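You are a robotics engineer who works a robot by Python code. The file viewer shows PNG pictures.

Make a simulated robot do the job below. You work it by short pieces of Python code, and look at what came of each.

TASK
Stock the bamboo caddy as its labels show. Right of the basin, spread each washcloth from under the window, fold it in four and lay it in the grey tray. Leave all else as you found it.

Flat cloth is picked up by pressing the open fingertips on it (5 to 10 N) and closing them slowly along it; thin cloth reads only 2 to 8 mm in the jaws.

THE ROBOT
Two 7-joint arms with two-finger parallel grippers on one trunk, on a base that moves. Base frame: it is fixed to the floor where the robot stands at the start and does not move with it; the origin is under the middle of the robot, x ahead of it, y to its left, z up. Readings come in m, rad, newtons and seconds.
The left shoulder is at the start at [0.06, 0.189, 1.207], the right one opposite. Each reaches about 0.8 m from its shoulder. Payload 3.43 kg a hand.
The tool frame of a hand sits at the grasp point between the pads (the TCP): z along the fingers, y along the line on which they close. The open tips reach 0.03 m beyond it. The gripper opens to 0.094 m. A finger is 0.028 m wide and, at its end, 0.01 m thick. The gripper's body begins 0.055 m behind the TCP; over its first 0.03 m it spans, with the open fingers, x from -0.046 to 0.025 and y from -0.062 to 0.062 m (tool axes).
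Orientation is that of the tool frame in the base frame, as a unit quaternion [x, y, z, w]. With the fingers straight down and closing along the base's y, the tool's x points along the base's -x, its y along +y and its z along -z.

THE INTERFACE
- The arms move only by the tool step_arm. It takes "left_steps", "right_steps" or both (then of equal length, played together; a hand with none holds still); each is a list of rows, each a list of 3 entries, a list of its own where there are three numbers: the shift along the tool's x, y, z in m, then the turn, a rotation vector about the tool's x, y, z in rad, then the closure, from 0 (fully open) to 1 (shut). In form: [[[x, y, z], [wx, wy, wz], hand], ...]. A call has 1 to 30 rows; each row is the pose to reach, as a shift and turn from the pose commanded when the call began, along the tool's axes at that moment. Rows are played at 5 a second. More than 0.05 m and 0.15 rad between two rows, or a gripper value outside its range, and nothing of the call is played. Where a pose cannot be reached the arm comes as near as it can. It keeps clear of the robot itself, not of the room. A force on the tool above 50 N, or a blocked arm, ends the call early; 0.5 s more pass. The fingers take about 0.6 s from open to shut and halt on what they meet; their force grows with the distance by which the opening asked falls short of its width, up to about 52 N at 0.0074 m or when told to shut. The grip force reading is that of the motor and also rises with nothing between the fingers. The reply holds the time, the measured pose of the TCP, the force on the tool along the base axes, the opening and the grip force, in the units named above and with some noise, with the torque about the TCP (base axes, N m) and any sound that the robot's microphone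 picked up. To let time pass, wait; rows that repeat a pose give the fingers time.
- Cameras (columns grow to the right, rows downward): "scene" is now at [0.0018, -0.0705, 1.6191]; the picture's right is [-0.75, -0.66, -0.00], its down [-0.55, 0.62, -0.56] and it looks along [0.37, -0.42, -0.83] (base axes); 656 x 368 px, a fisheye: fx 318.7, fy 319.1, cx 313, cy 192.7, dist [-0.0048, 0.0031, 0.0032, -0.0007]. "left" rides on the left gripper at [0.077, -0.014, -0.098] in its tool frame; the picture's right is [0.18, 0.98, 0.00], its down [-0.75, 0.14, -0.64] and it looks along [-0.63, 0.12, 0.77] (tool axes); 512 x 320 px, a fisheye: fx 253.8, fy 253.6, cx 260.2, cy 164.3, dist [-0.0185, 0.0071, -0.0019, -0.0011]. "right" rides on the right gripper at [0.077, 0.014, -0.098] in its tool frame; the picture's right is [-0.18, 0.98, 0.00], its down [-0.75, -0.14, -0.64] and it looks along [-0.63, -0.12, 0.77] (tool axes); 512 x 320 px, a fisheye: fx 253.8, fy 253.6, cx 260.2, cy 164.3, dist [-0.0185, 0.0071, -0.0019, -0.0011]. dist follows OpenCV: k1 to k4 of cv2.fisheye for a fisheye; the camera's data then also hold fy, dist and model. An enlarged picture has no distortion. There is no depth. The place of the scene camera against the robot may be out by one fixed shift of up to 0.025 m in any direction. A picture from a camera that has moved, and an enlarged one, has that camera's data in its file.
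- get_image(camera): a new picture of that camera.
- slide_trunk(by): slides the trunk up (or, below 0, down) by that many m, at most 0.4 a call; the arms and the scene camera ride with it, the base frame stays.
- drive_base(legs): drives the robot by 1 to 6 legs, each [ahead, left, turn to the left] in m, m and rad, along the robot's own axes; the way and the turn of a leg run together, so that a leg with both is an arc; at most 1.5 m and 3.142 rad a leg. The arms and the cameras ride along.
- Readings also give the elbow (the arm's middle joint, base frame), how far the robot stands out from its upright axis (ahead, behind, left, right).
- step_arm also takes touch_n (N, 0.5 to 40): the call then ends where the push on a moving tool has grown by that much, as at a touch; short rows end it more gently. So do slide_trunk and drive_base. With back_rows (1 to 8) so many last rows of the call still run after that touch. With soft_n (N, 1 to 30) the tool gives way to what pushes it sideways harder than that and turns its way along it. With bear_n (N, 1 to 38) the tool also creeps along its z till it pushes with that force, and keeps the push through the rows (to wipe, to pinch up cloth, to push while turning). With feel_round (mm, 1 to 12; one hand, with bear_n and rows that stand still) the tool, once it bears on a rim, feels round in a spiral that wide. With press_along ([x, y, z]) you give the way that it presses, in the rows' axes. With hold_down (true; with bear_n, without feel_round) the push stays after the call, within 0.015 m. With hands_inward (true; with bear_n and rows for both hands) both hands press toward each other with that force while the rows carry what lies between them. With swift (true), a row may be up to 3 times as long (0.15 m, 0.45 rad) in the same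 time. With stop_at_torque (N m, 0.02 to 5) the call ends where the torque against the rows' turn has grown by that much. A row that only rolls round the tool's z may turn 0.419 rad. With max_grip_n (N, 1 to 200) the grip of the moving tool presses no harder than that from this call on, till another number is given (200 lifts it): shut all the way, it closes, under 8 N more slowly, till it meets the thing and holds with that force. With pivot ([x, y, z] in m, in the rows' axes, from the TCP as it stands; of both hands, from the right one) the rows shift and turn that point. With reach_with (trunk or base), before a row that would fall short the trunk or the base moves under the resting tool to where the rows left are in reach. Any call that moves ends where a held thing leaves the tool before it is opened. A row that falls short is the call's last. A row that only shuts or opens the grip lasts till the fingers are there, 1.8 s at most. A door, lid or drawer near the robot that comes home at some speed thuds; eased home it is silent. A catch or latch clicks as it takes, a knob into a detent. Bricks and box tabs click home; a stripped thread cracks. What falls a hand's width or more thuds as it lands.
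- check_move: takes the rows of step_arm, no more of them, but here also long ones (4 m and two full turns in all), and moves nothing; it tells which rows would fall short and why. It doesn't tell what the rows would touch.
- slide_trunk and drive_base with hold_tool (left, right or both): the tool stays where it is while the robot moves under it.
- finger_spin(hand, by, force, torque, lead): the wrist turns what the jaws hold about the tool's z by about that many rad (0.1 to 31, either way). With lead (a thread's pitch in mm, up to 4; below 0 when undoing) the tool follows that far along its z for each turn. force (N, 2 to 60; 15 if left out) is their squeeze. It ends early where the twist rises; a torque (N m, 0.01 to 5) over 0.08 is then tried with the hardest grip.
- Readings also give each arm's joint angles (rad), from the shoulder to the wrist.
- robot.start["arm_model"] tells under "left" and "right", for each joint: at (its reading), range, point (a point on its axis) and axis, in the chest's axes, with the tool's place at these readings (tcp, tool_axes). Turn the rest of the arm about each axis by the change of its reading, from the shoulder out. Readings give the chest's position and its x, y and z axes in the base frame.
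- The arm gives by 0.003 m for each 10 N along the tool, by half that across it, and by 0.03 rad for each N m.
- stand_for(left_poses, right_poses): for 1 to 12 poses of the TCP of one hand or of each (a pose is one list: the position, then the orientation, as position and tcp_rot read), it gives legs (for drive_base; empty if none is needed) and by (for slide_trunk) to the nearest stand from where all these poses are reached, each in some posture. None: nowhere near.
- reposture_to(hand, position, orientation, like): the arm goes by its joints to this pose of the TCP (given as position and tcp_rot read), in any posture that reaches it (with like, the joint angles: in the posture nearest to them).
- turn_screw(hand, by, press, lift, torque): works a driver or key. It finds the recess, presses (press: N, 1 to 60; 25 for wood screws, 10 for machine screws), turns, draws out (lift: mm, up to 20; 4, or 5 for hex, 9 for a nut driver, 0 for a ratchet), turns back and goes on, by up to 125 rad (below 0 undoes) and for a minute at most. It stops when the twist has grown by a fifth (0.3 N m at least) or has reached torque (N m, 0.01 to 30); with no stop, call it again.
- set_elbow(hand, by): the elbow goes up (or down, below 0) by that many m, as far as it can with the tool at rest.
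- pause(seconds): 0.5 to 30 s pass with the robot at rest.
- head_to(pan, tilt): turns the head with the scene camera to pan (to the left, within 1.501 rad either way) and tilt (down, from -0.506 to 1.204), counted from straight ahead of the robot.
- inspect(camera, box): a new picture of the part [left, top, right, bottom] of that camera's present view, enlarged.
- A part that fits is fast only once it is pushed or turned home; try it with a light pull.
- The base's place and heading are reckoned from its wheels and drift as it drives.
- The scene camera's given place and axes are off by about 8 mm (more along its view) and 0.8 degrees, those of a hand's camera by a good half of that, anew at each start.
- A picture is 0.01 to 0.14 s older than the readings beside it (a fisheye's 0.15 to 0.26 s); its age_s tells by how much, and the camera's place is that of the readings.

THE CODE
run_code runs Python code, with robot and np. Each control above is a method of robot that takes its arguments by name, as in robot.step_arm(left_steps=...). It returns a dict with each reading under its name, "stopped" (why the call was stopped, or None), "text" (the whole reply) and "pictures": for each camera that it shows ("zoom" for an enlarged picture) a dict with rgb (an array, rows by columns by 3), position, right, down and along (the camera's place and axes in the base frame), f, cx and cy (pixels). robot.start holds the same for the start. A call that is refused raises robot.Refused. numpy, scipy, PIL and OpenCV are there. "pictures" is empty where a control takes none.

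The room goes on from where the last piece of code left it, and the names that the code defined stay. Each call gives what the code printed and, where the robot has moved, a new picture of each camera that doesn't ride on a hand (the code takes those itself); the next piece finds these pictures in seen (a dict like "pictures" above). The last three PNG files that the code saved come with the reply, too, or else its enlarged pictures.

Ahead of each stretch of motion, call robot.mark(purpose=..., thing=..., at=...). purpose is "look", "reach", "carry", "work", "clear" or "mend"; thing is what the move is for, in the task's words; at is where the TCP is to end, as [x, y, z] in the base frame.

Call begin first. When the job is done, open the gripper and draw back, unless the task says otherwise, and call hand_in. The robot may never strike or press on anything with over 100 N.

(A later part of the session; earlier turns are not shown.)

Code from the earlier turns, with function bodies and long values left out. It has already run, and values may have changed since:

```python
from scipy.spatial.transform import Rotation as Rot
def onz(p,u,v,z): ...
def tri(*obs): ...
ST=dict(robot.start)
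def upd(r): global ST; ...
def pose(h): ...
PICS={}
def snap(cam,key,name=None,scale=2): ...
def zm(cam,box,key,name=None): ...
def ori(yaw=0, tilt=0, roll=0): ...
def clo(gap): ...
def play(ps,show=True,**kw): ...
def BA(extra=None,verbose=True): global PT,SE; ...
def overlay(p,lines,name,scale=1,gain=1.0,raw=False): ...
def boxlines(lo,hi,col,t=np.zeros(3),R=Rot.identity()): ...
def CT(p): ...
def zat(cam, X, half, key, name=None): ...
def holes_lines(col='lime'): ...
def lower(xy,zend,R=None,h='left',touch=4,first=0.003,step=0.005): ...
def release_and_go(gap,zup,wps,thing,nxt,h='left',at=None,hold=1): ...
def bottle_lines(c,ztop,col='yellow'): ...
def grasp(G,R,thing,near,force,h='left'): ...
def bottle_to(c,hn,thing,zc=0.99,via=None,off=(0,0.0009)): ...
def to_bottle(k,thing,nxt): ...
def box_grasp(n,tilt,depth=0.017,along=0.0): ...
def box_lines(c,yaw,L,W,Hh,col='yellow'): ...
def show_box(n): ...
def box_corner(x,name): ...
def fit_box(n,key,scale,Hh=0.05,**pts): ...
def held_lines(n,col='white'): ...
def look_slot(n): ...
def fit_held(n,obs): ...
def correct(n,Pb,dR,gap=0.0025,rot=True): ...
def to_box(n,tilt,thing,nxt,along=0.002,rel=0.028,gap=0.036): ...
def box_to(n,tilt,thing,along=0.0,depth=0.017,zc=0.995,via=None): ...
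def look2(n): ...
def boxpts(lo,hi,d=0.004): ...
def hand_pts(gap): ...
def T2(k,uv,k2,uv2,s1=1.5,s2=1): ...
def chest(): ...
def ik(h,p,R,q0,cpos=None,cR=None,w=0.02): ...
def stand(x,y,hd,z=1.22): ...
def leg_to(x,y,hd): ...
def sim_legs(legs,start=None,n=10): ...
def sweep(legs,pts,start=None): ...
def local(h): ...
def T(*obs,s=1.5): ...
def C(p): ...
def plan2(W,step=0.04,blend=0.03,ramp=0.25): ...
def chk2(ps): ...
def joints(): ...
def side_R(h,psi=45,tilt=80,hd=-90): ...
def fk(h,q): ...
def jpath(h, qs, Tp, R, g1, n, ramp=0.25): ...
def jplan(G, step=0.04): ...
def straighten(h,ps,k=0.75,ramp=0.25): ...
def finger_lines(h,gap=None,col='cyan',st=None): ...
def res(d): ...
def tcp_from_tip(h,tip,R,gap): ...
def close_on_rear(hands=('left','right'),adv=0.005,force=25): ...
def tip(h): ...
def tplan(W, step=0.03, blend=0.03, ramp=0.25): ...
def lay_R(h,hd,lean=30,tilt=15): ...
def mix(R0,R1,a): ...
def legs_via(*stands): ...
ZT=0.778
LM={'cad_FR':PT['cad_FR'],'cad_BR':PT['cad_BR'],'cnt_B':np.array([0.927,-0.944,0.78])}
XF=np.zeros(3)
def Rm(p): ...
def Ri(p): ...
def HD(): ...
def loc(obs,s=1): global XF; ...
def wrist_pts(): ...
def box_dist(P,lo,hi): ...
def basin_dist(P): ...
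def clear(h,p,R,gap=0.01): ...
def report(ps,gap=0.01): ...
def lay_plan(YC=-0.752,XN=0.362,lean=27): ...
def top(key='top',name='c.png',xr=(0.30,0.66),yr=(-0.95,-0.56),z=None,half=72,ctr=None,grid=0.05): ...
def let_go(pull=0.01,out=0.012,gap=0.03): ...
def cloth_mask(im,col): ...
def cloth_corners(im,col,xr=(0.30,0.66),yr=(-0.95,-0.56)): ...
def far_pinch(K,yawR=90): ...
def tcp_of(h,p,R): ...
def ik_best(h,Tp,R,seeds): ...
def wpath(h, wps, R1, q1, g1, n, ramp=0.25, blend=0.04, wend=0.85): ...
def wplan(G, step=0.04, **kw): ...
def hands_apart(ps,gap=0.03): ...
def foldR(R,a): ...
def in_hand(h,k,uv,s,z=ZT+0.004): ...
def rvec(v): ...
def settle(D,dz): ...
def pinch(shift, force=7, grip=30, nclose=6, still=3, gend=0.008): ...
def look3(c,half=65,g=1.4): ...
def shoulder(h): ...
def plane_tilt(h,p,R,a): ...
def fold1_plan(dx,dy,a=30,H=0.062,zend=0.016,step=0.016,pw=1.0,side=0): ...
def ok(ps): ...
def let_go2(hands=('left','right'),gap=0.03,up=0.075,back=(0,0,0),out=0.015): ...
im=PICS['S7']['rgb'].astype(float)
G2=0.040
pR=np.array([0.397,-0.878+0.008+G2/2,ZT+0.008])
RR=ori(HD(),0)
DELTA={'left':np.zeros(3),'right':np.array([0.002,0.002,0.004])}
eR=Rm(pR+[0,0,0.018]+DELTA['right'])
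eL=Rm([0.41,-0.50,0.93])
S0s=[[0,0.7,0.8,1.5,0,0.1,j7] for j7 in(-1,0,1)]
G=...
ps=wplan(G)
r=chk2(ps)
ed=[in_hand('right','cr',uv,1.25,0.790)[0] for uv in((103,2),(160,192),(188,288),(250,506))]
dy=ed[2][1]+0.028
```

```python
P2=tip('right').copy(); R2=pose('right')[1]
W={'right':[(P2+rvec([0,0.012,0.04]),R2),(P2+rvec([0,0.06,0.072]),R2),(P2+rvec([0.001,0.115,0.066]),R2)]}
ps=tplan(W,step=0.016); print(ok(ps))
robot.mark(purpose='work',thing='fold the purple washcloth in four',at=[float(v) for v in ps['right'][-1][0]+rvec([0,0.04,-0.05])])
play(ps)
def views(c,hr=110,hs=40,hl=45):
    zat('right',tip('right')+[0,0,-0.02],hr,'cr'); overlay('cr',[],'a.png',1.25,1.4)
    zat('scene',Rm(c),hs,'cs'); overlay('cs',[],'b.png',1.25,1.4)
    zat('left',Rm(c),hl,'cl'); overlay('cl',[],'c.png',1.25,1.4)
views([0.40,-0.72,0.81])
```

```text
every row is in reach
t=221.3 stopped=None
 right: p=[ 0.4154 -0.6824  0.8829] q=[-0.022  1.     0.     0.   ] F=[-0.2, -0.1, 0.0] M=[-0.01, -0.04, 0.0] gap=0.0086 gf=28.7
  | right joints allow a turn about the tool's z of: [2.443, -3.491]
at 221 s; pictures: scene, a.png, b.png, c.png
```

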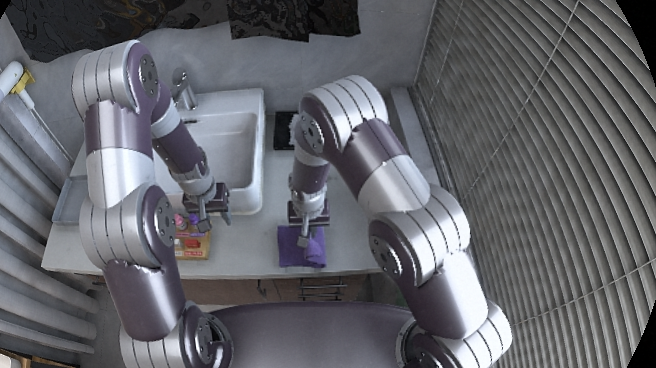

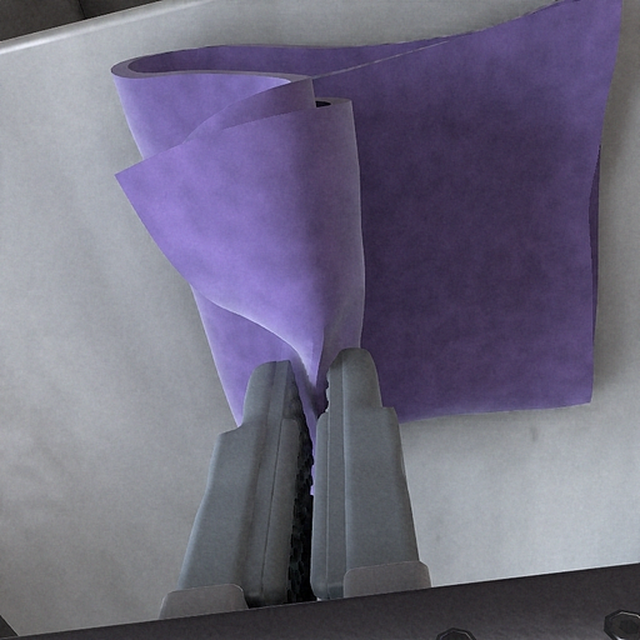

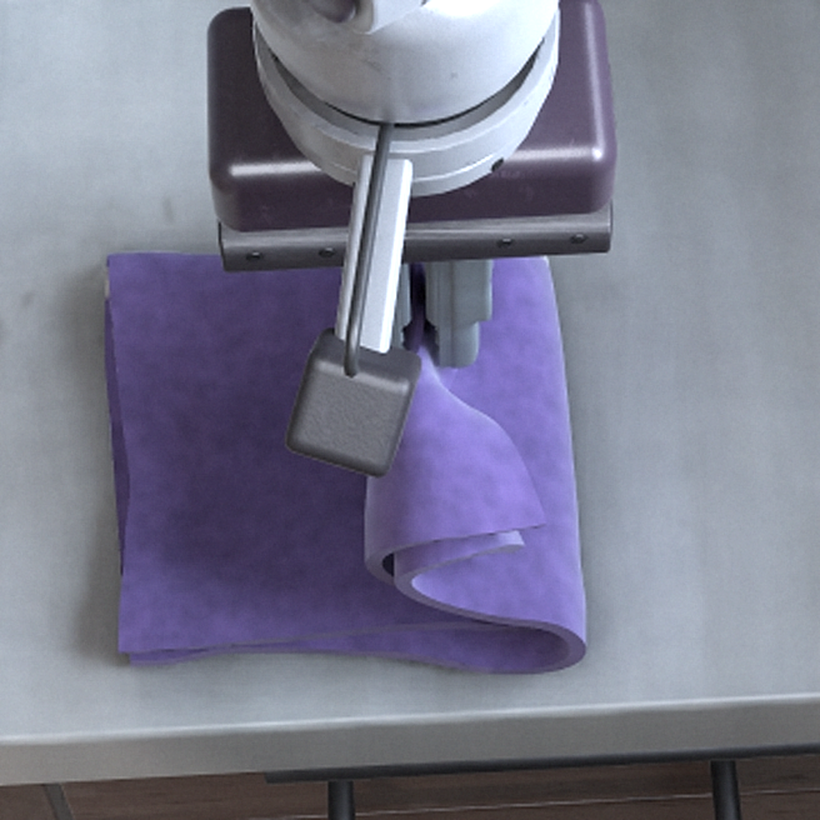

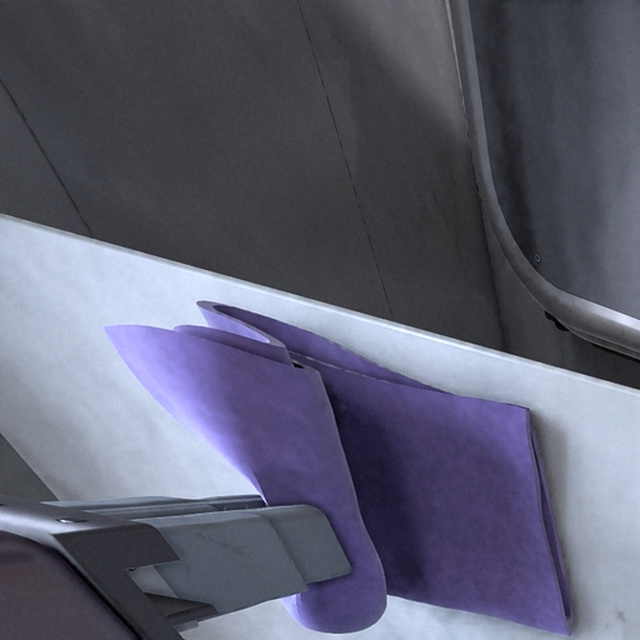

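```python
joints()
Pend=P2+rvec([0.001,0.157,0.018])
def leanR(R,a): return Rot.from_rotvec(np.radians(-a)*np.array([np.cos(XF[2]),np.sin(XF[2]),0]))*R   # a>0: wrist to the left
print(leanR(R2,45).apply([0,0,1]))
for a in (30,40,50,60):
    R=leanR(R2,a); Tp=tcp_of('right',Pend,R)
    for j5,j6 in((-0.8,0.7),(0.8,0.7),(2.2,-0.9),(-2.2,-0.9)):
        q,e,er=ik('right',Tp,R,np.array([-0.7,1.1,0.4,1.0,j5,j6,0.5-j5]))
        if e<0.002 and er<0.01: print(a,q.round(2))
for a in (30,40,50):
  for side in (0,):
    W={'right':[(P2+rvec([0.001,0.135,0.052]),leanR(R2,a*0.7)),(Pend,leanR(R2,a))],'left':[(Rm([0.42,-0.36,0.97]),pose('left')[1])]}
    ps=tplan(W,step=0.02); print(a,ok(ps)[:330],hands_apart(ps))
```

```text
qL [0.136, 0.782, -0.049, 2.222, 0.024, 0.183, -0.112] qR [-0.555, 1.044, 0.028, 1.833, 0.002, 0.236, 0.492] chest [0.0238, -0.6928, 1.218]
[ 0.028  -0.7052 -0.7085]
30 [-0.84  1.45 -0.04  1.22 -0.45  0.94  1.13]
30 [-0.84  1.45 -0.04  1.22 -0.45  0.94  1.12]
30 [-0.84  1.29  0.34  0.94  2.71 -1.   -2.05]
30 [-0.84  1.45 -0.05  1.22 -0.45  0.94  1.13]
40 [-0.89  1.5   0.21  0.75  2.67 -1.27 -2.04]
50 [-0.92  1.87 -0.07  0.45  2.62 -1.61 -2.1 ]
30 every row is in reach 0.095
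40 right hand would fall short: row 10, 11, 12 (row 10: joint 6 at its end (1 is at the shoulder); short by 0.014 m and 0.07 rad; no clear posture reaches the last pose from here; it does with the base 0.1 m ahead and 0.0 to the left; it does with the tool turned by [0.524, 0.017, 0.0] rad about the base axes; with reach_with the r 0.07
50 right hand would fall short: row 10, 11, 12, 13, 14, 15 (row 10: joint 6 at its end (1 is at the shoulder); short by 0.004 m and 0.035 rad; no clear posture reaches the last pose from here; it does with the base 0.1 m ahead and 0.0 to the left; it does with the tool turned by [0.524, 0.017, 0.0] rad about the base axes; with rea 0.052
at 221 s; pictures: scene
```

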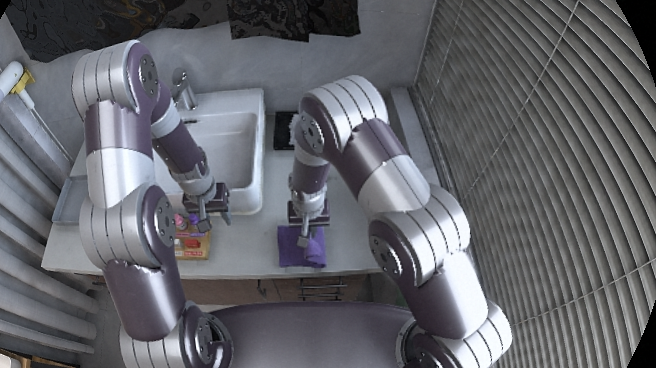

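```python
a=31
W={'right':[(P2+rvec([0.001,0.14,0.052]),leanR(R2,a*0.8)),(P2+rvec([0.001,0.160,0.022]),leanR(R2,a))],'left':[(Rm([0.41,-0.42,0.95]),pose('left')[1])]}
ps=tplan(W,step=0.018); t_=ok(ps); print(t_,hands_apart(ps)); report(ps)
if 'every row' in t_:
    play(ps); views([0.40,-0.70,0.80],hl=40)
```

```text
right hand would fall short: row 11 (row 11: joint 6 at its end (1 is at the shoulder); short by 0.005 m and 0.017 rad; no clear posture reaches the last pose from here; it does with the base 0.1 m ahead and 0.0 to the left; it does with the tool turned by [0.175, 0.175, -0.087] rad about the base axes; with reach_with the robot looks for a place from which the rows are in reach) 0.026
right {'basin': 0.069, 'sill': 0.265, 'blind': 0.324, 'caddy': 0.129, 'tray': 0.303, 'rail': 0.228, 'top': 0.081}
left {'basin': 0.091, 'sill': 0.495, 'blind': 0.543, 'caddy': 0.069, 'tray': 0.355, 'rail': 0.454, 'top': 0.235}
at 221 s; pictures: scene
```

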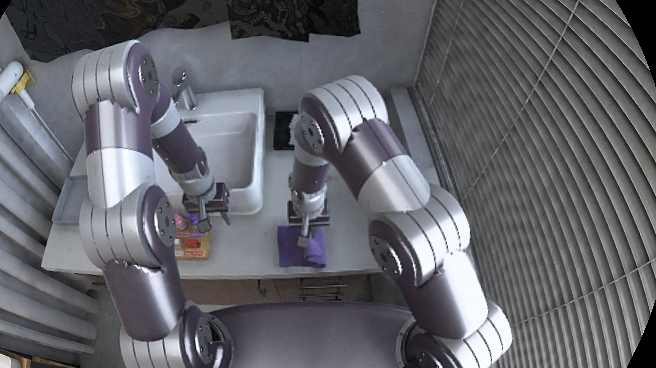

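```python
a=28
W={'right':[(P2+rvec([0.001,0.14,0.052]),leanR(R2,a*0.8)),(P2+rvec([0.001,0.159,0.024]),leanR(R2,a))],'left':[(Rm([0.41,-0.385,0.95]),pose('left')[1])]}
ps=tplan(W,step=0.02); t_=ok(ps); print(t_,hands_apart(ps))
if 'every row' in t_:
    play(ps); views([0.40,-0.70,0.80],hl=40)
```

```text
every row is in reach 0.071
t=224.2 stopped=None
 right: p=[ 0.4132 -0.6269  0.8391] q=[-0.019  0.971 -0.239  0.006] F=[-0.4, 0.1, 0.7] M=[0.02, -0.06, 0.04] gap=0.0082 gf=26.6
 left: p=[ 0.4075 -0.3543  0.9813] q=[-0.016  1.    -0.002  0.001] F=[-0.1, -0.4, -0.6] M=[0.04, -0.01, 0.0] gap=0.0449 gf=0.2
  | left joints allow a turn about the tool's z of: [2.618, -3.316] | right joints allow a turn about the tool's z of: [1.745, -4.014]
at 224 s; pictures: scene, a.png, b.png, c.png
```

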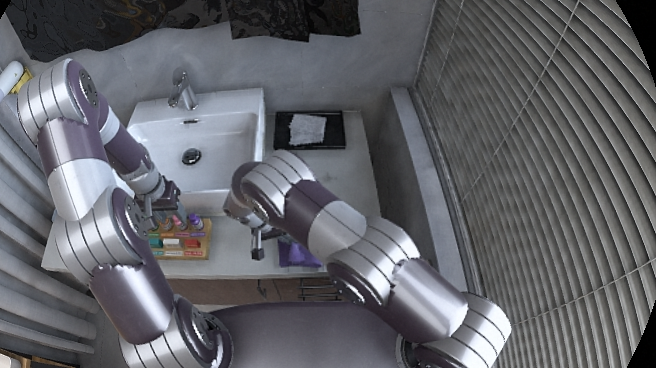

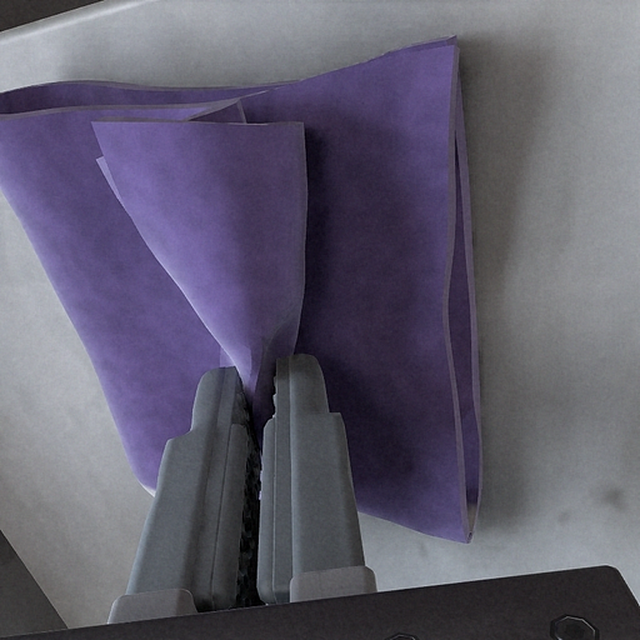

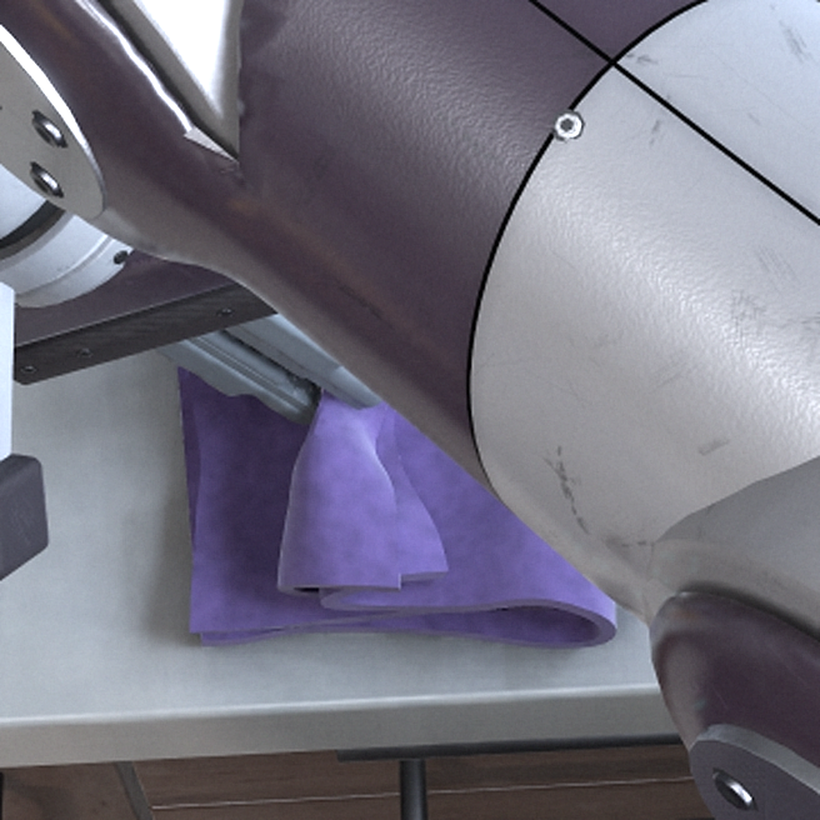

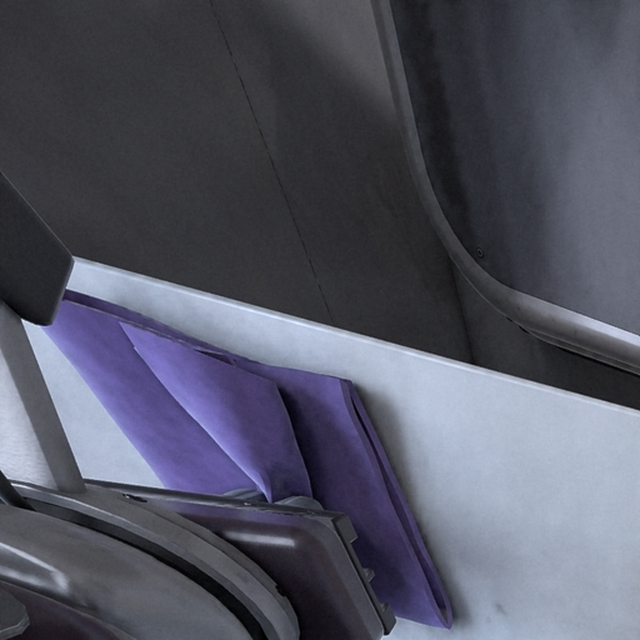

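```python
p=tip('right'); R=pose('right')[1]
rows=[(p+[0,0,0.002],R,clo(0.025)),(p+rvec([0,0.004,0.006]),leanR(R2,26),clo(0.045)),(p+rvec([0,0.016,0.012]),leanR(R2,22),clo(0.045)),(p+rvec([0,0.026,0.028]),leanR(R2,17),clo(0.045)),(p+rvec([0,0.026,0.05]),leanR(R2,12),clo(0.045)),(p+rvec([0,0.018,0.065]),leanR(R2,7),clo(0.045))]
ps={'right':[(tcp_of('right',a,b),b,g) for a,b,g in rows]}; print(ok(ps))
robot.mark(purpose='clear',thing='purple washcloth',at=[float(v) for v in ps['right'][-1][0]])
play(ps); views([0.40,-0.70,0.79],hl=40)
```

```text
every row is in reach
t=225.8 stopped=None
 right: p=[ 0.4131 -0.6188  0.9083] q=[-0.023  0.998 -0.061  0.004] F=[-0.2, -0.1, 0.0] M=[0.0, -0.03, 0.0] gap=0.0452 gf=0.1
  | right joints allow a turn about the tool's z of: [2.094, -3.84]
at 226 s; pictures: scene, a.png, b.png, c.png
```

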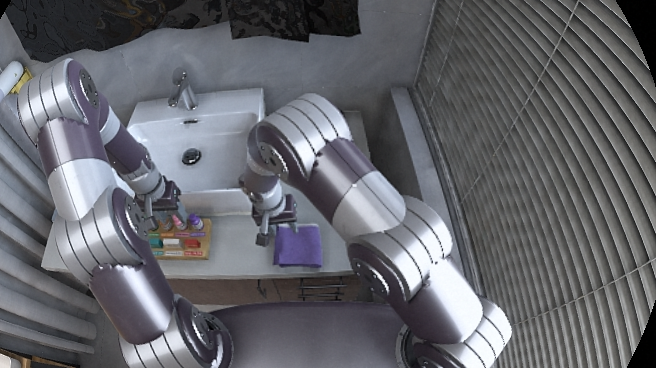

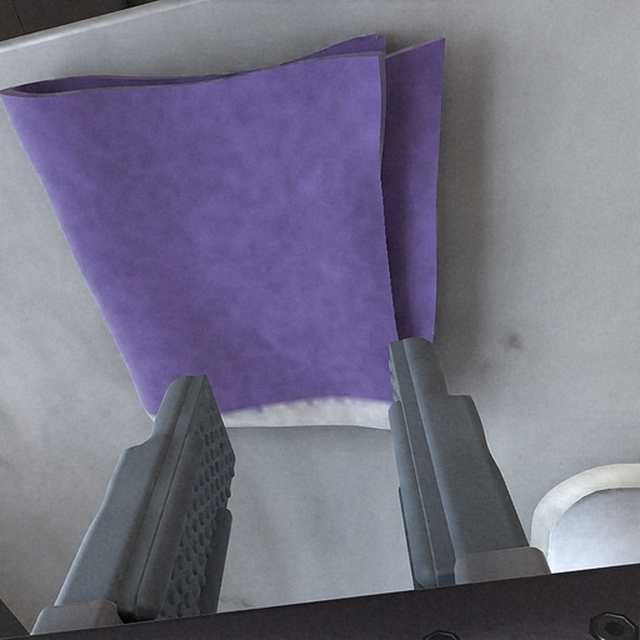

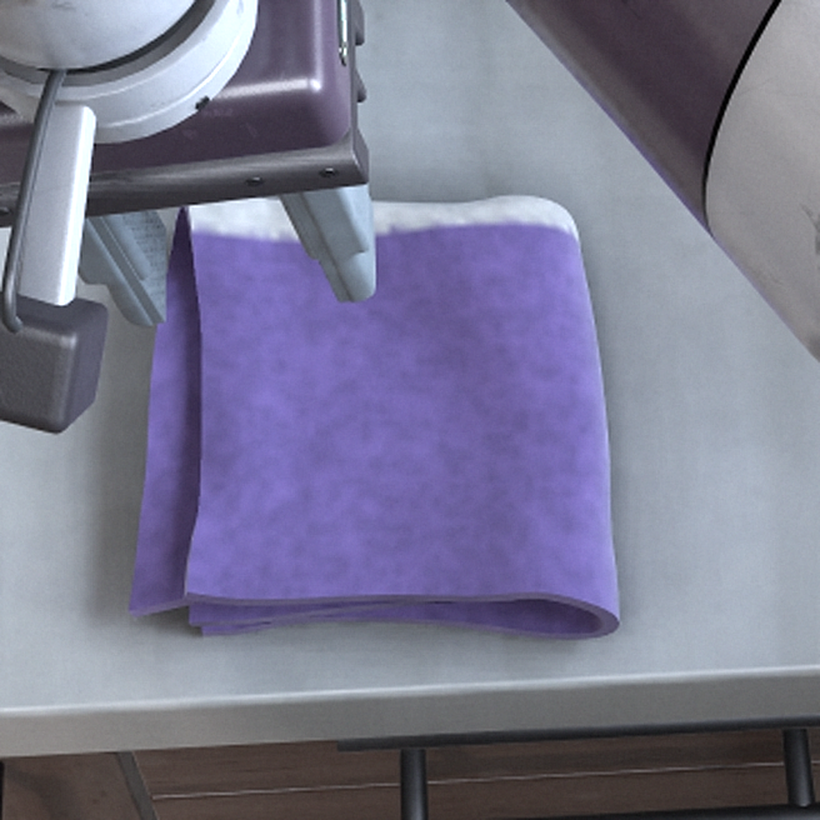

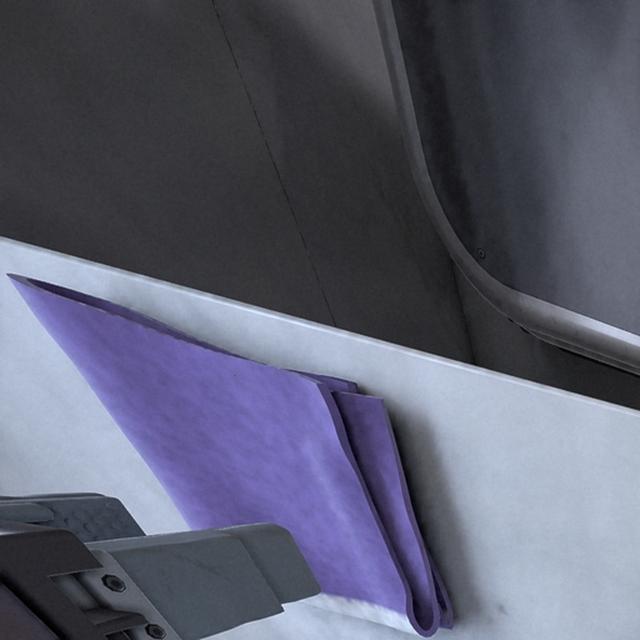

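```python
im=top(name='a.png',z=ZT+0.010); K=cloth_corners(im,'purple'); print(K)
G3=0.046
def to_pick(pk,thing):
    RL=ori(HD(),0); eL=Rm([pk[0],pk[1],ZT+0.036]); eR=Rm([0.35,-0.90,0.94])
    G={'left':([(tip('left')*0.45+eL*0.55)*[1,1,0]+[0,0,0.925],eL],RL,ik_best('left',tcp_of('left',eL,RL),RL,S0s),clo(G3)),
       'right':([(tip('right')+eR)/2+[0,0,0.01],eR],RL,ik_best('right',tcp_of('right',eR,RL),RL,S0s),clo(0.03))}
    ps=wplan(G); report(ps,G3); t_=ok(ps); print(t_,hands_apart(ps))
    if 'every row' in t_ and hands_apart(ps)>0.02:
        robot.mark(purpose='reach',thing=thing,at=[float(v) for v in ps['left'][-1][0]-[0,0,0.025]])
        play(ps); joints()
        top(z=ZT+0.012); zat('left',tip('left')+[0,0,-0.02],110,'cl'); overlay('cl',[],'b.png',1.25,1.4)
to_pick([0.397,-0.756+0.010+G3/2],'folded purple washcloth')
```

```text
{'FL': array([ 0.638, -0.614]), 'FR': array([ 0.6375, -0.621 ]), 'NL': array([ 0.3425, -0.6195]), 'NR': array([ 0.3285, -0.749 ])}
left {'basin': 0.093, 'sill': 0.253, 'blind': 0.315, 'caddy': 0.067, 'tray': 0.313, 'rail': 0.205, 'top': 0.119}
right {'basin': 0.104, 'sill': 0.103, 'blind': 0.138, 'caddy': 0.195, 'tray': 0.338, 'rail': 0.102, 'top': 0.182}
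every row is in reach 0.077
t=229.2 stopped=None
 left: p=[ 0.4089 -0.6908  0.845 ] q=[-0.023  1.     0.003 -0.001] F=[-0.2, -0.1, -0.1] M=[0.0, -0.04, 0.01] gap=0.0449 gf=0.1
 right: p=[ 0.3721 -0.8663  0.97  ] q=[-0.018  1.     0.    -0.004] F=[-0.5, 0.0, 0.0] M=[0.0, -0.08, 0.01] gap=0.03 gf=0.1
  | left joints allow a turn about the tool's z of: [3.665, -2.443] | right joints allow a turn about the tool's z of: [2.967, -3.142]
qL [-0.504, 1.122, 0.063, 1.831, -0.028, 0.129, 0.595] qR [-0.079, 0.602, 0.162, 2.25, -0.003, 0.133, 0.028] chest [0.0239, -0.6943, 1.218]
at 229 s; pictures: scene, a.png, c.png, b.png
```

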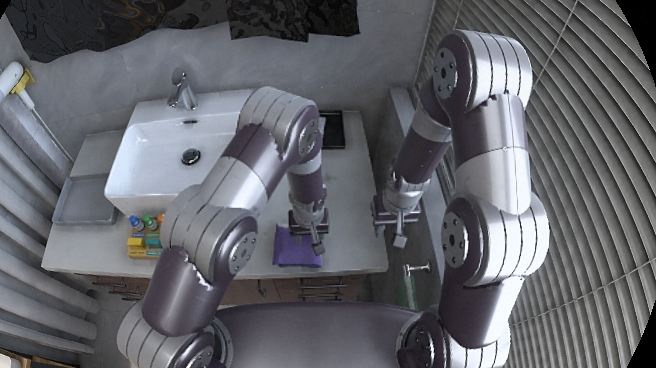

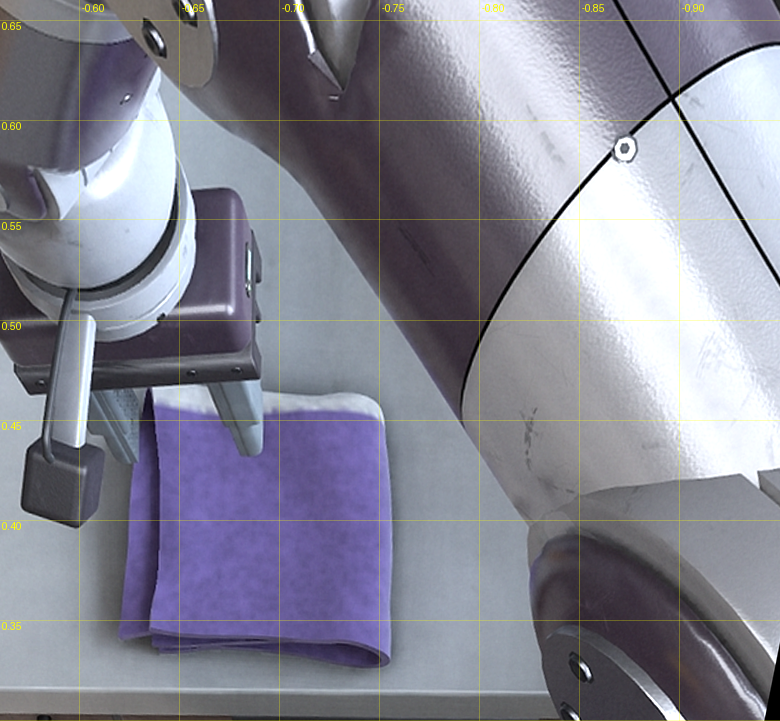

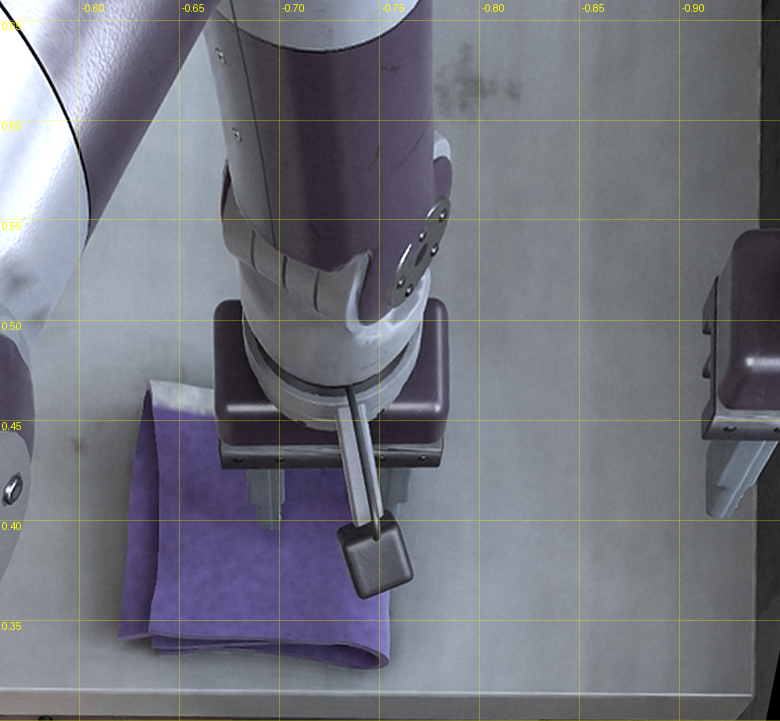

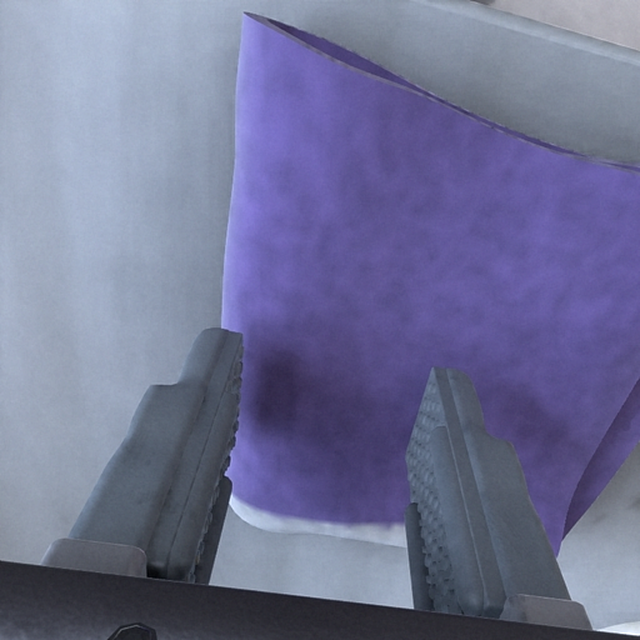

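```python
print(in_hand('left','cl',(223,310),1.25,0.79))
settle({'left':(0.0,0.001)},0.016)
pinch({'left':[0,1,0]},gend=0.02,nclose=6)
print(Ri(tip('left')))
zat('left',tip('left')+[0,0,-0.02],110,'cl'); overlay('cl',[],'a.png',1.25,1.4)
zat('scene',Rm([0.40,-0.70,0.79]),35,'cs'); overlay('cs',[],'b.png',1.25,1.4)
zat('right',Rm([0.40,-0.70,0.79]),45,'cr'); overlay('cr',[],'c.png',1.25,1.4)
```

```text
(array([ 0.0065, -0.0315,  0.0548]), array([ 0.392 , -0.7537,  0.79  ]))
t=230.3 stopped=None
 left: p=[ 0.4086 -0.6892  0.8288] q=[-0.023  1.     0.003 -0.001] F=[0.1, -0.1, 2.1] M=[-0.02, 0.01, 0.0] gap=0.0449 gf=0.1
  | left joints allow a turn about the tool's z of: [3.665, -2.443]
t=233.2 stopped=None
 left: p=[ 0.409  -0.6772  0.8243] q=[-0.02   1.     0.    -0.002] F=[-0.7, -0.7, 6.1] M=[0.0, -0.04, -0.04] gap=0.0117 gf=27.1
  | left joints allow a turn about the tool's z of: [3.665, -2.443]
[ 0.3987 -0.7089  0.7933]
at 233 s; pictures: scene, a.png, b.png, c.png
```

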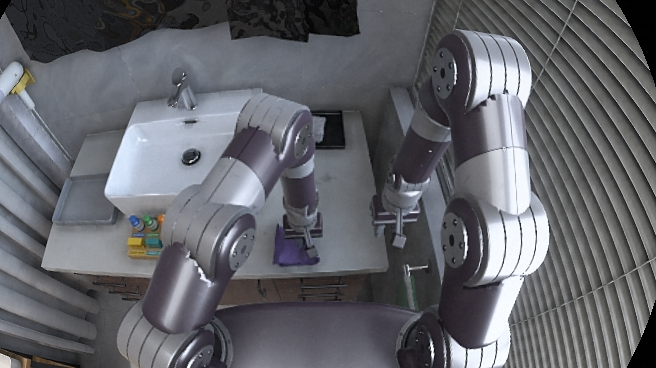

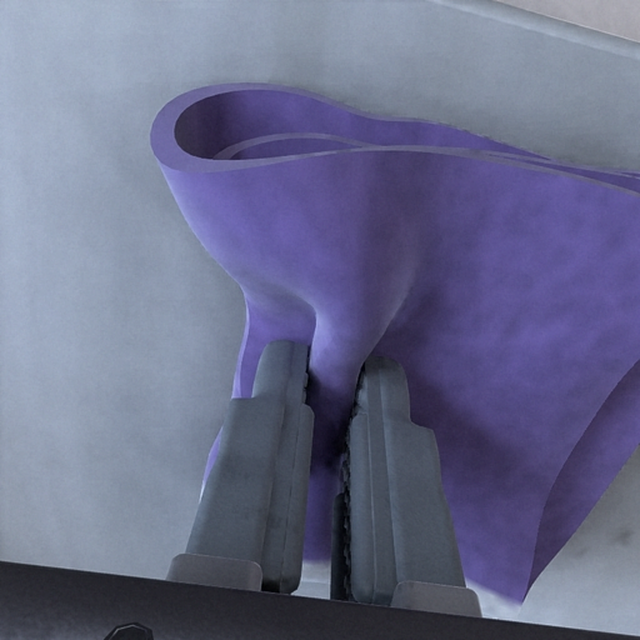

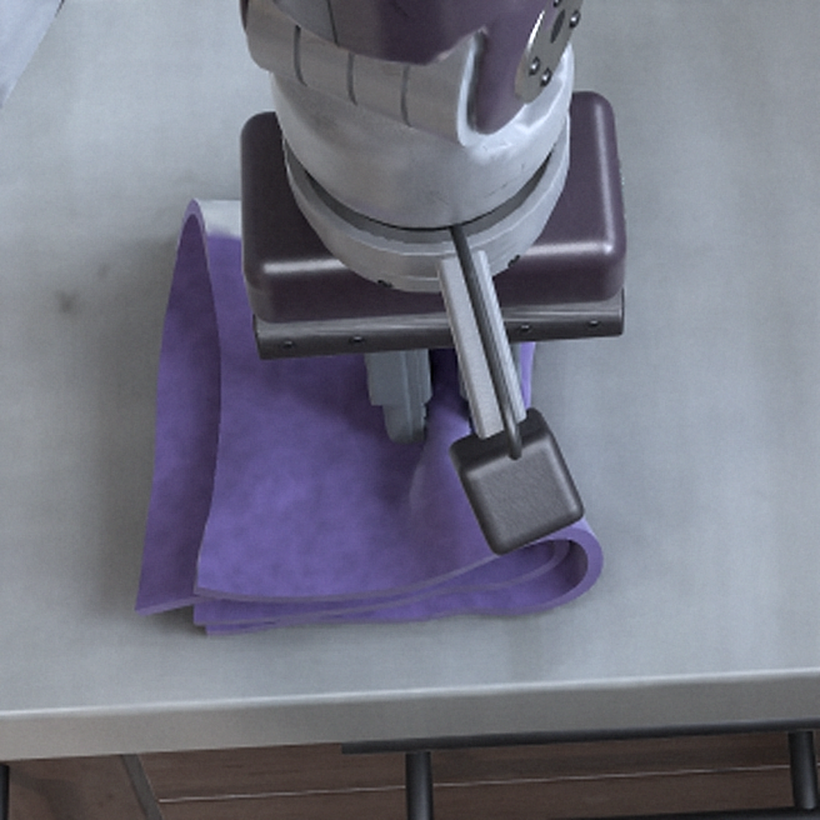

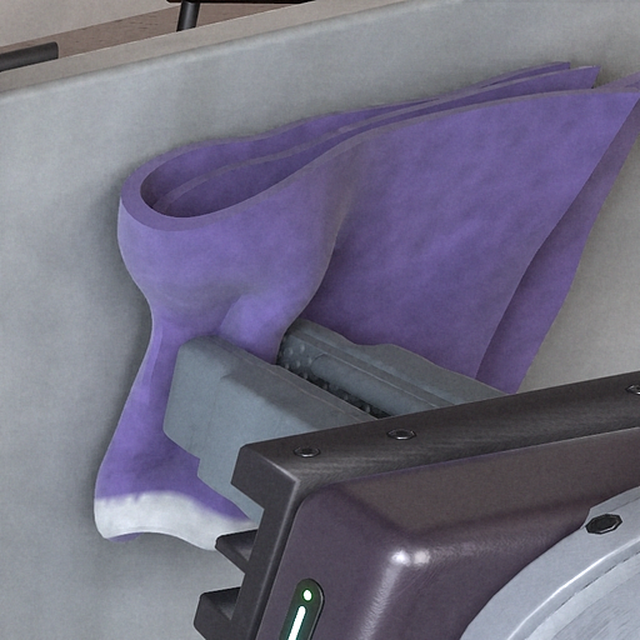

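```python
P3=tip('left').copy(); R3=pose('left')[1]
ps=tplan({'left':[(P3+rvec([0,0.01,0.06]),R3),(P3+rvec([0.0,0.04,0.135]),R3)]},step=0.016); print(ok(ps))
robot.mark(purpose='carry',thing='folded purple washcloth',at=[float(v) for v in ps['left'][-1][0]])
play(ps)
def views2(c,hl=110,hs=40,hr=50):
    zat('left',tip('left')+[0,0,-0.03],hl,'cl'); overlay('cl',[],'a.png',1.25,1.4)
    zat('scene',c,hs,'cs'); overlay('cs',[],'b.png',1.25,1.4)
    zat('right',c,hr,'cr'); overlay('cr',[],'c.png',1.25,1.4)
views2(tip('left')-[0,0,0.04])
```

```text
every row is in reach
t=235.5 stopped=None
 left: p=[ 0.4065 -0.637   0.9576] q=[-0.02   1.     0.    -0.003] F=[-0.4, -0.2, -0.6] M=[0.04, -0.06, -0.03] gap=0.0113 gf=26.5
  | left joints allow a turn about the tool's z of: [3.491, -2.618]
at 237 s; pictures: scene, a.png, b.png, c.png
```

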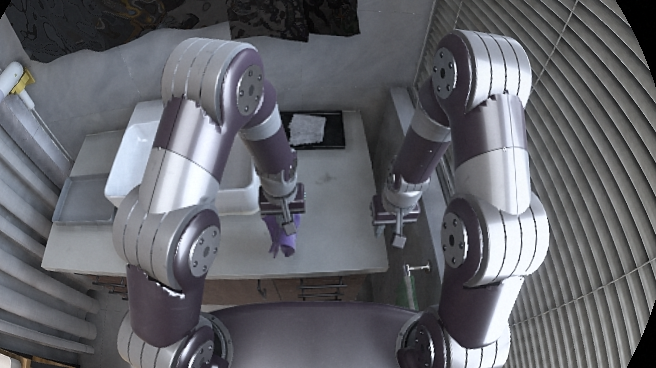

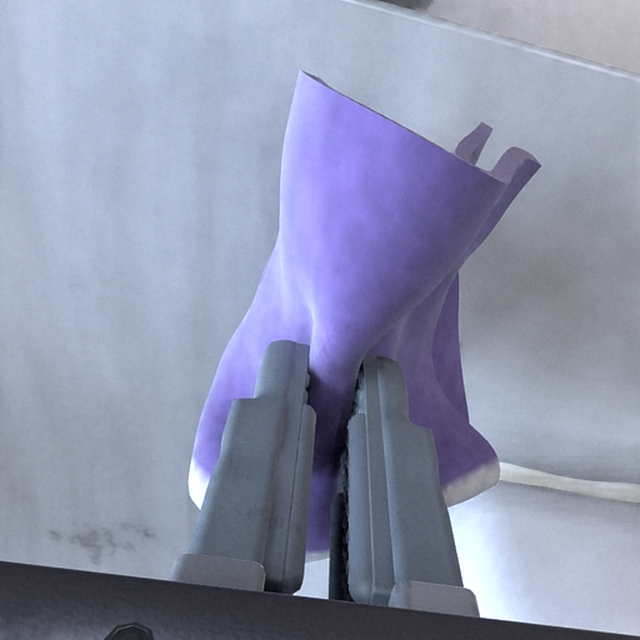

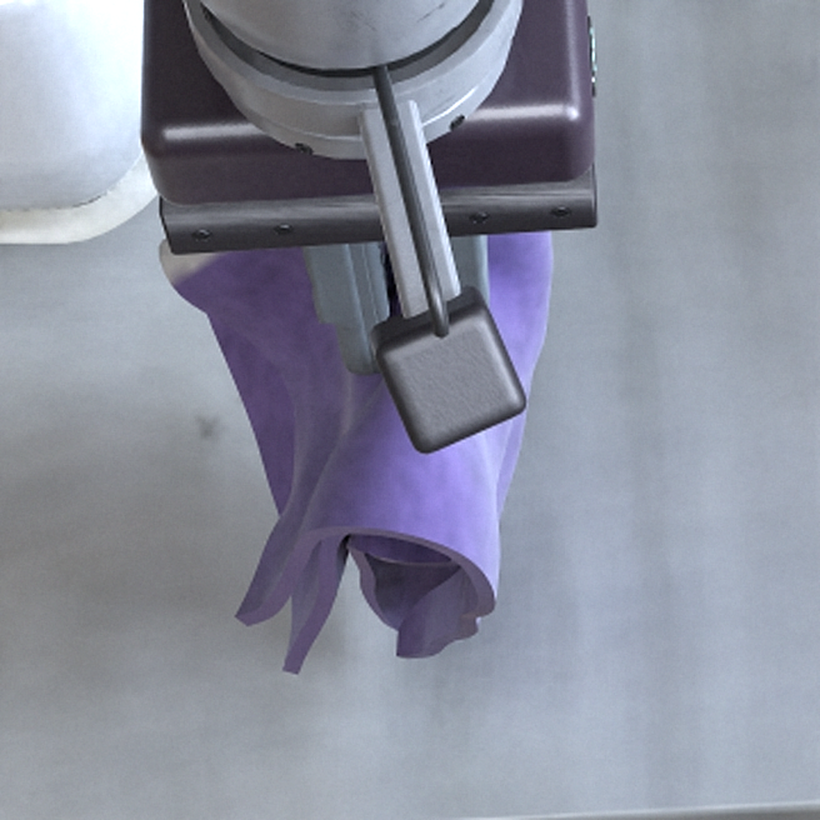

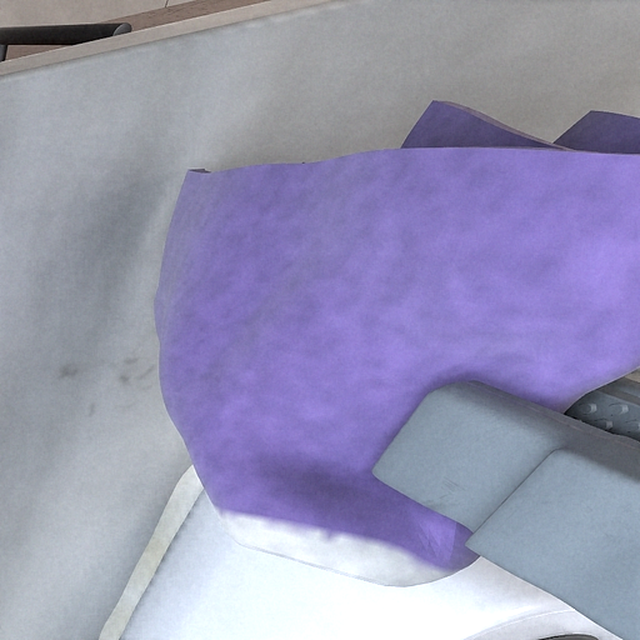

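```python
zat('right',tip('left')-[0,0,0.06],60,'cr'); overlay('cr',[],'a.png',1.5,1.3)
snap('right','_','b.png',1.5); print(Ri(tip('left')))
```

```text
[ 0.3976 -0.6686  0.9266]
at 237 s; pictures: a.png, b.png
```

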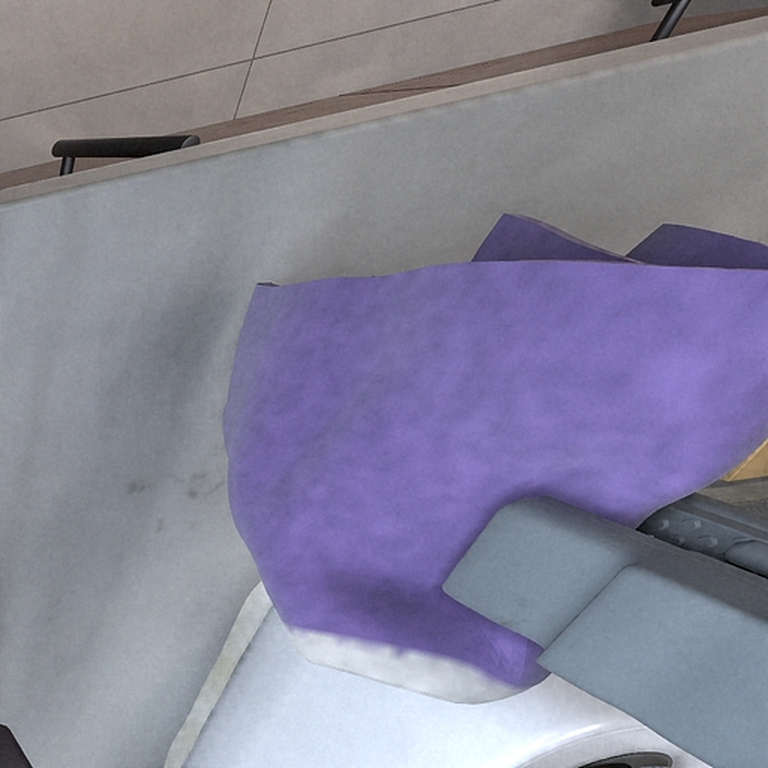

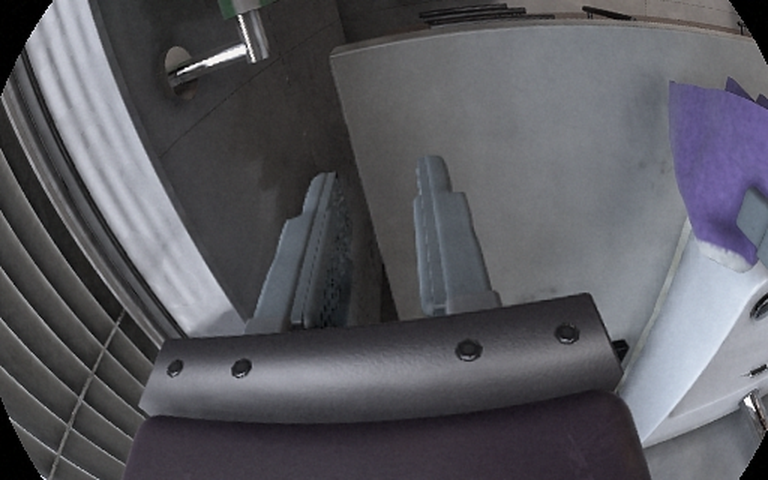

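```python
def T3(*obs):
    X,e=tri(*[(C(k),(u+0.5)/s-0.5,(v+0.5)/s-0.5) for k,u,v,s in obs]); return X,e
for nm,ob in dict(a=(('cs',290,672,1.25),('cr',510,214,1.5)),b=(('cs',243,622,1.25),('cr',665,224,1.5)),low=(('cs',400,655,1.25),('cr',258,284,1.5))).items():
    X,e=T3(*ob); print(nm,Ri(X)-Ri(tip('left')),Ri(X),e)
```

```text
a [-0.0583  0.0387 -0.0825] [ 0.3393 -0.6299  0.8441] [0.0007, 0.0007]
b [-0.056   0.0472 -0.0527] [ 0.3417 -0.6214  0.8739] [0.0011, 0.0011]
low [-0.0363  0.0137 -0.1335] [ 0.3613 -0.6549  0.7931] [0.0011, 0.0011]
at 237 s; pictures: none, as the robot has not moved
```

```python
RT=ori(HD()-90,0); eL=Rm([0.43,-0.56,1.035])
q=ik_best('left',tcp_of('left',eL,RT),RT,[[0,0.5,0.3,1.9,0,0.3,j] for j in(-1.5,1.5)]); print(q)
ps=wplan({'left':([tip('left')+rvec([0,0.02,0.07]),eL],RT,q,1.0)},step=0.035); t_=ok(ps); print(t_); report(ps)
def drive_room(*stands):
    legs=legs_via(*[(*Rm([x,y,0])[:2],hd+HD()) for x,y,hd in stands])
    r=upd(robot.drive_base(legs=legs)); print(np.round(legs,3).tolist(),r['stopped'],r['robot x, y, heading']); return r
if 'every row' in t_:
    robot.mark(purpose='carry',thing='folded purple washcloth',at=[float(v) for v in Rm([0.567,0.145,0.83])])
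    play(ps)
    drive_room((0.04,-0.17,0))
    zm('scene',[290,200,420,300],'S8a','a.png'); zm('scene',[160,100,300,300],'S8b','b.png'); snap('left','_','c.png',1.5)
```

```text
[-0.0469  0.3606  0.2313  1.9734 -0.0018  0.5754 -1.469 ]
every row is in reach
left {'basin': 0.131, 'sill': 0.328, 'blind': 0.369, 'caddy': 0.2, 'tray': 0.352, 'rail': 0.301, 'top': 0.234}
t=241.0 stopped=None
 left: p=[ 0.4342 -0.5281  1.0662] q=[ 0.694  0.72   0.002 -0.001] F=[-0.2, -0.1, -0.5] M=[0.01, 0.01, 0.13] gap=0.0097 gf=29.1
  | left joints allow a turn about the tool's z of: [1.571, -4.363]
[[0.015, 0.54, 0.052]] None [0.0289, -0.1604, 0.037]
at 245 s; pictures: scene, a.png, b.png, c.png
```

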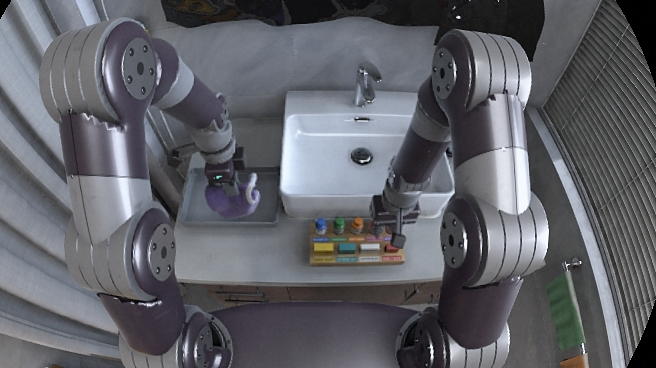

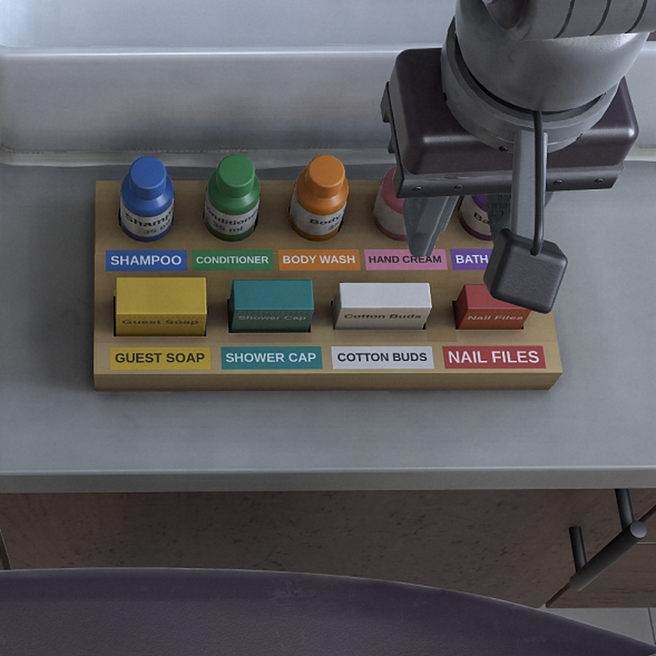

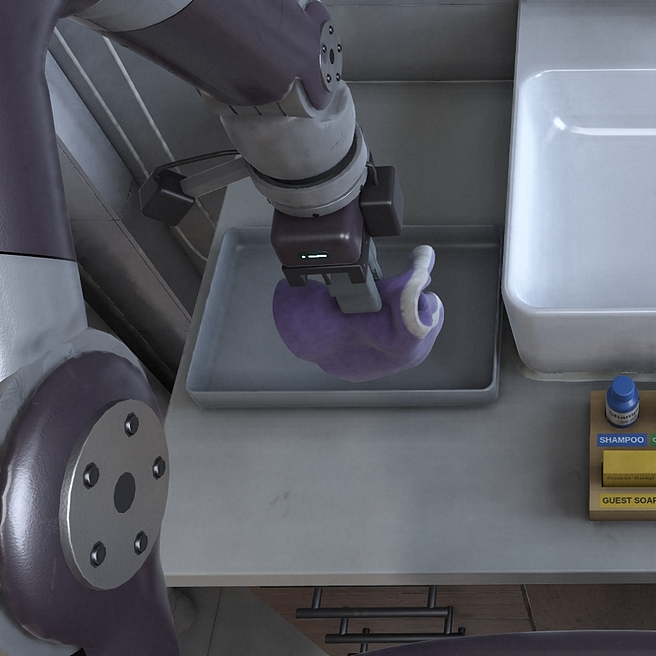

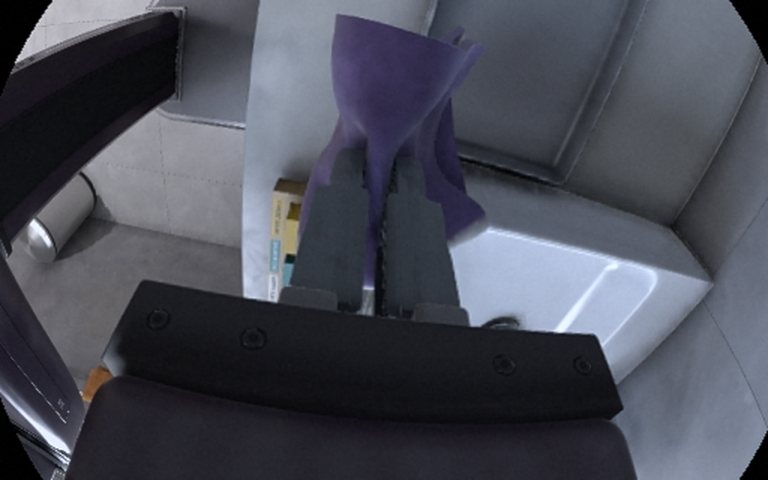

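```python
LM['cad_FL']=PT['cad_FL']; LM['cad_BL']=PT['cad_BL']
loc([('cad_FL','S8a',94,373),('cad_FR','S8a',562,373),('cad_BL','S8a',96,181)])
print('tray rim',[Ri(onz(C('S8b'),u,v,0.814)) for u,v in((188,392),(497,390),(226,228),(500,227))],'tip',Ri(tip('left')),ST['left_finger_gap'])
print('robot',Ri([*ST['robot x, y, heading'][:2],0]),np.degrees(ST['robot x, y, heading'][2])-HD())
views2(tip('left')-[0,0,0.06],hs=40,hr=60); snap('right','_','c.png',1.5);
```

```text
XF [-0.0235  0.0133  0.0438] deg 2.510963564672948 res [-0.0004  0.0002 -0.     -0.0002  0.0004  0.    ]
tray rim [array([0.4903, 0.2157, 0.814 ]), array([ 0.4874, -0.0818,  0.814 ]), array([0.6867, 0.2187, 0.814 ]), array([ 0.6824, -0.0761,  0.814 ])] tip [ 0.4546 -0.0068  1.035 ] 0.0097
robot [ 0.0448 -0.1759  0.    ] -0.39101972268890206
at 245 s; pictures: a.png, b.png, c.png
```

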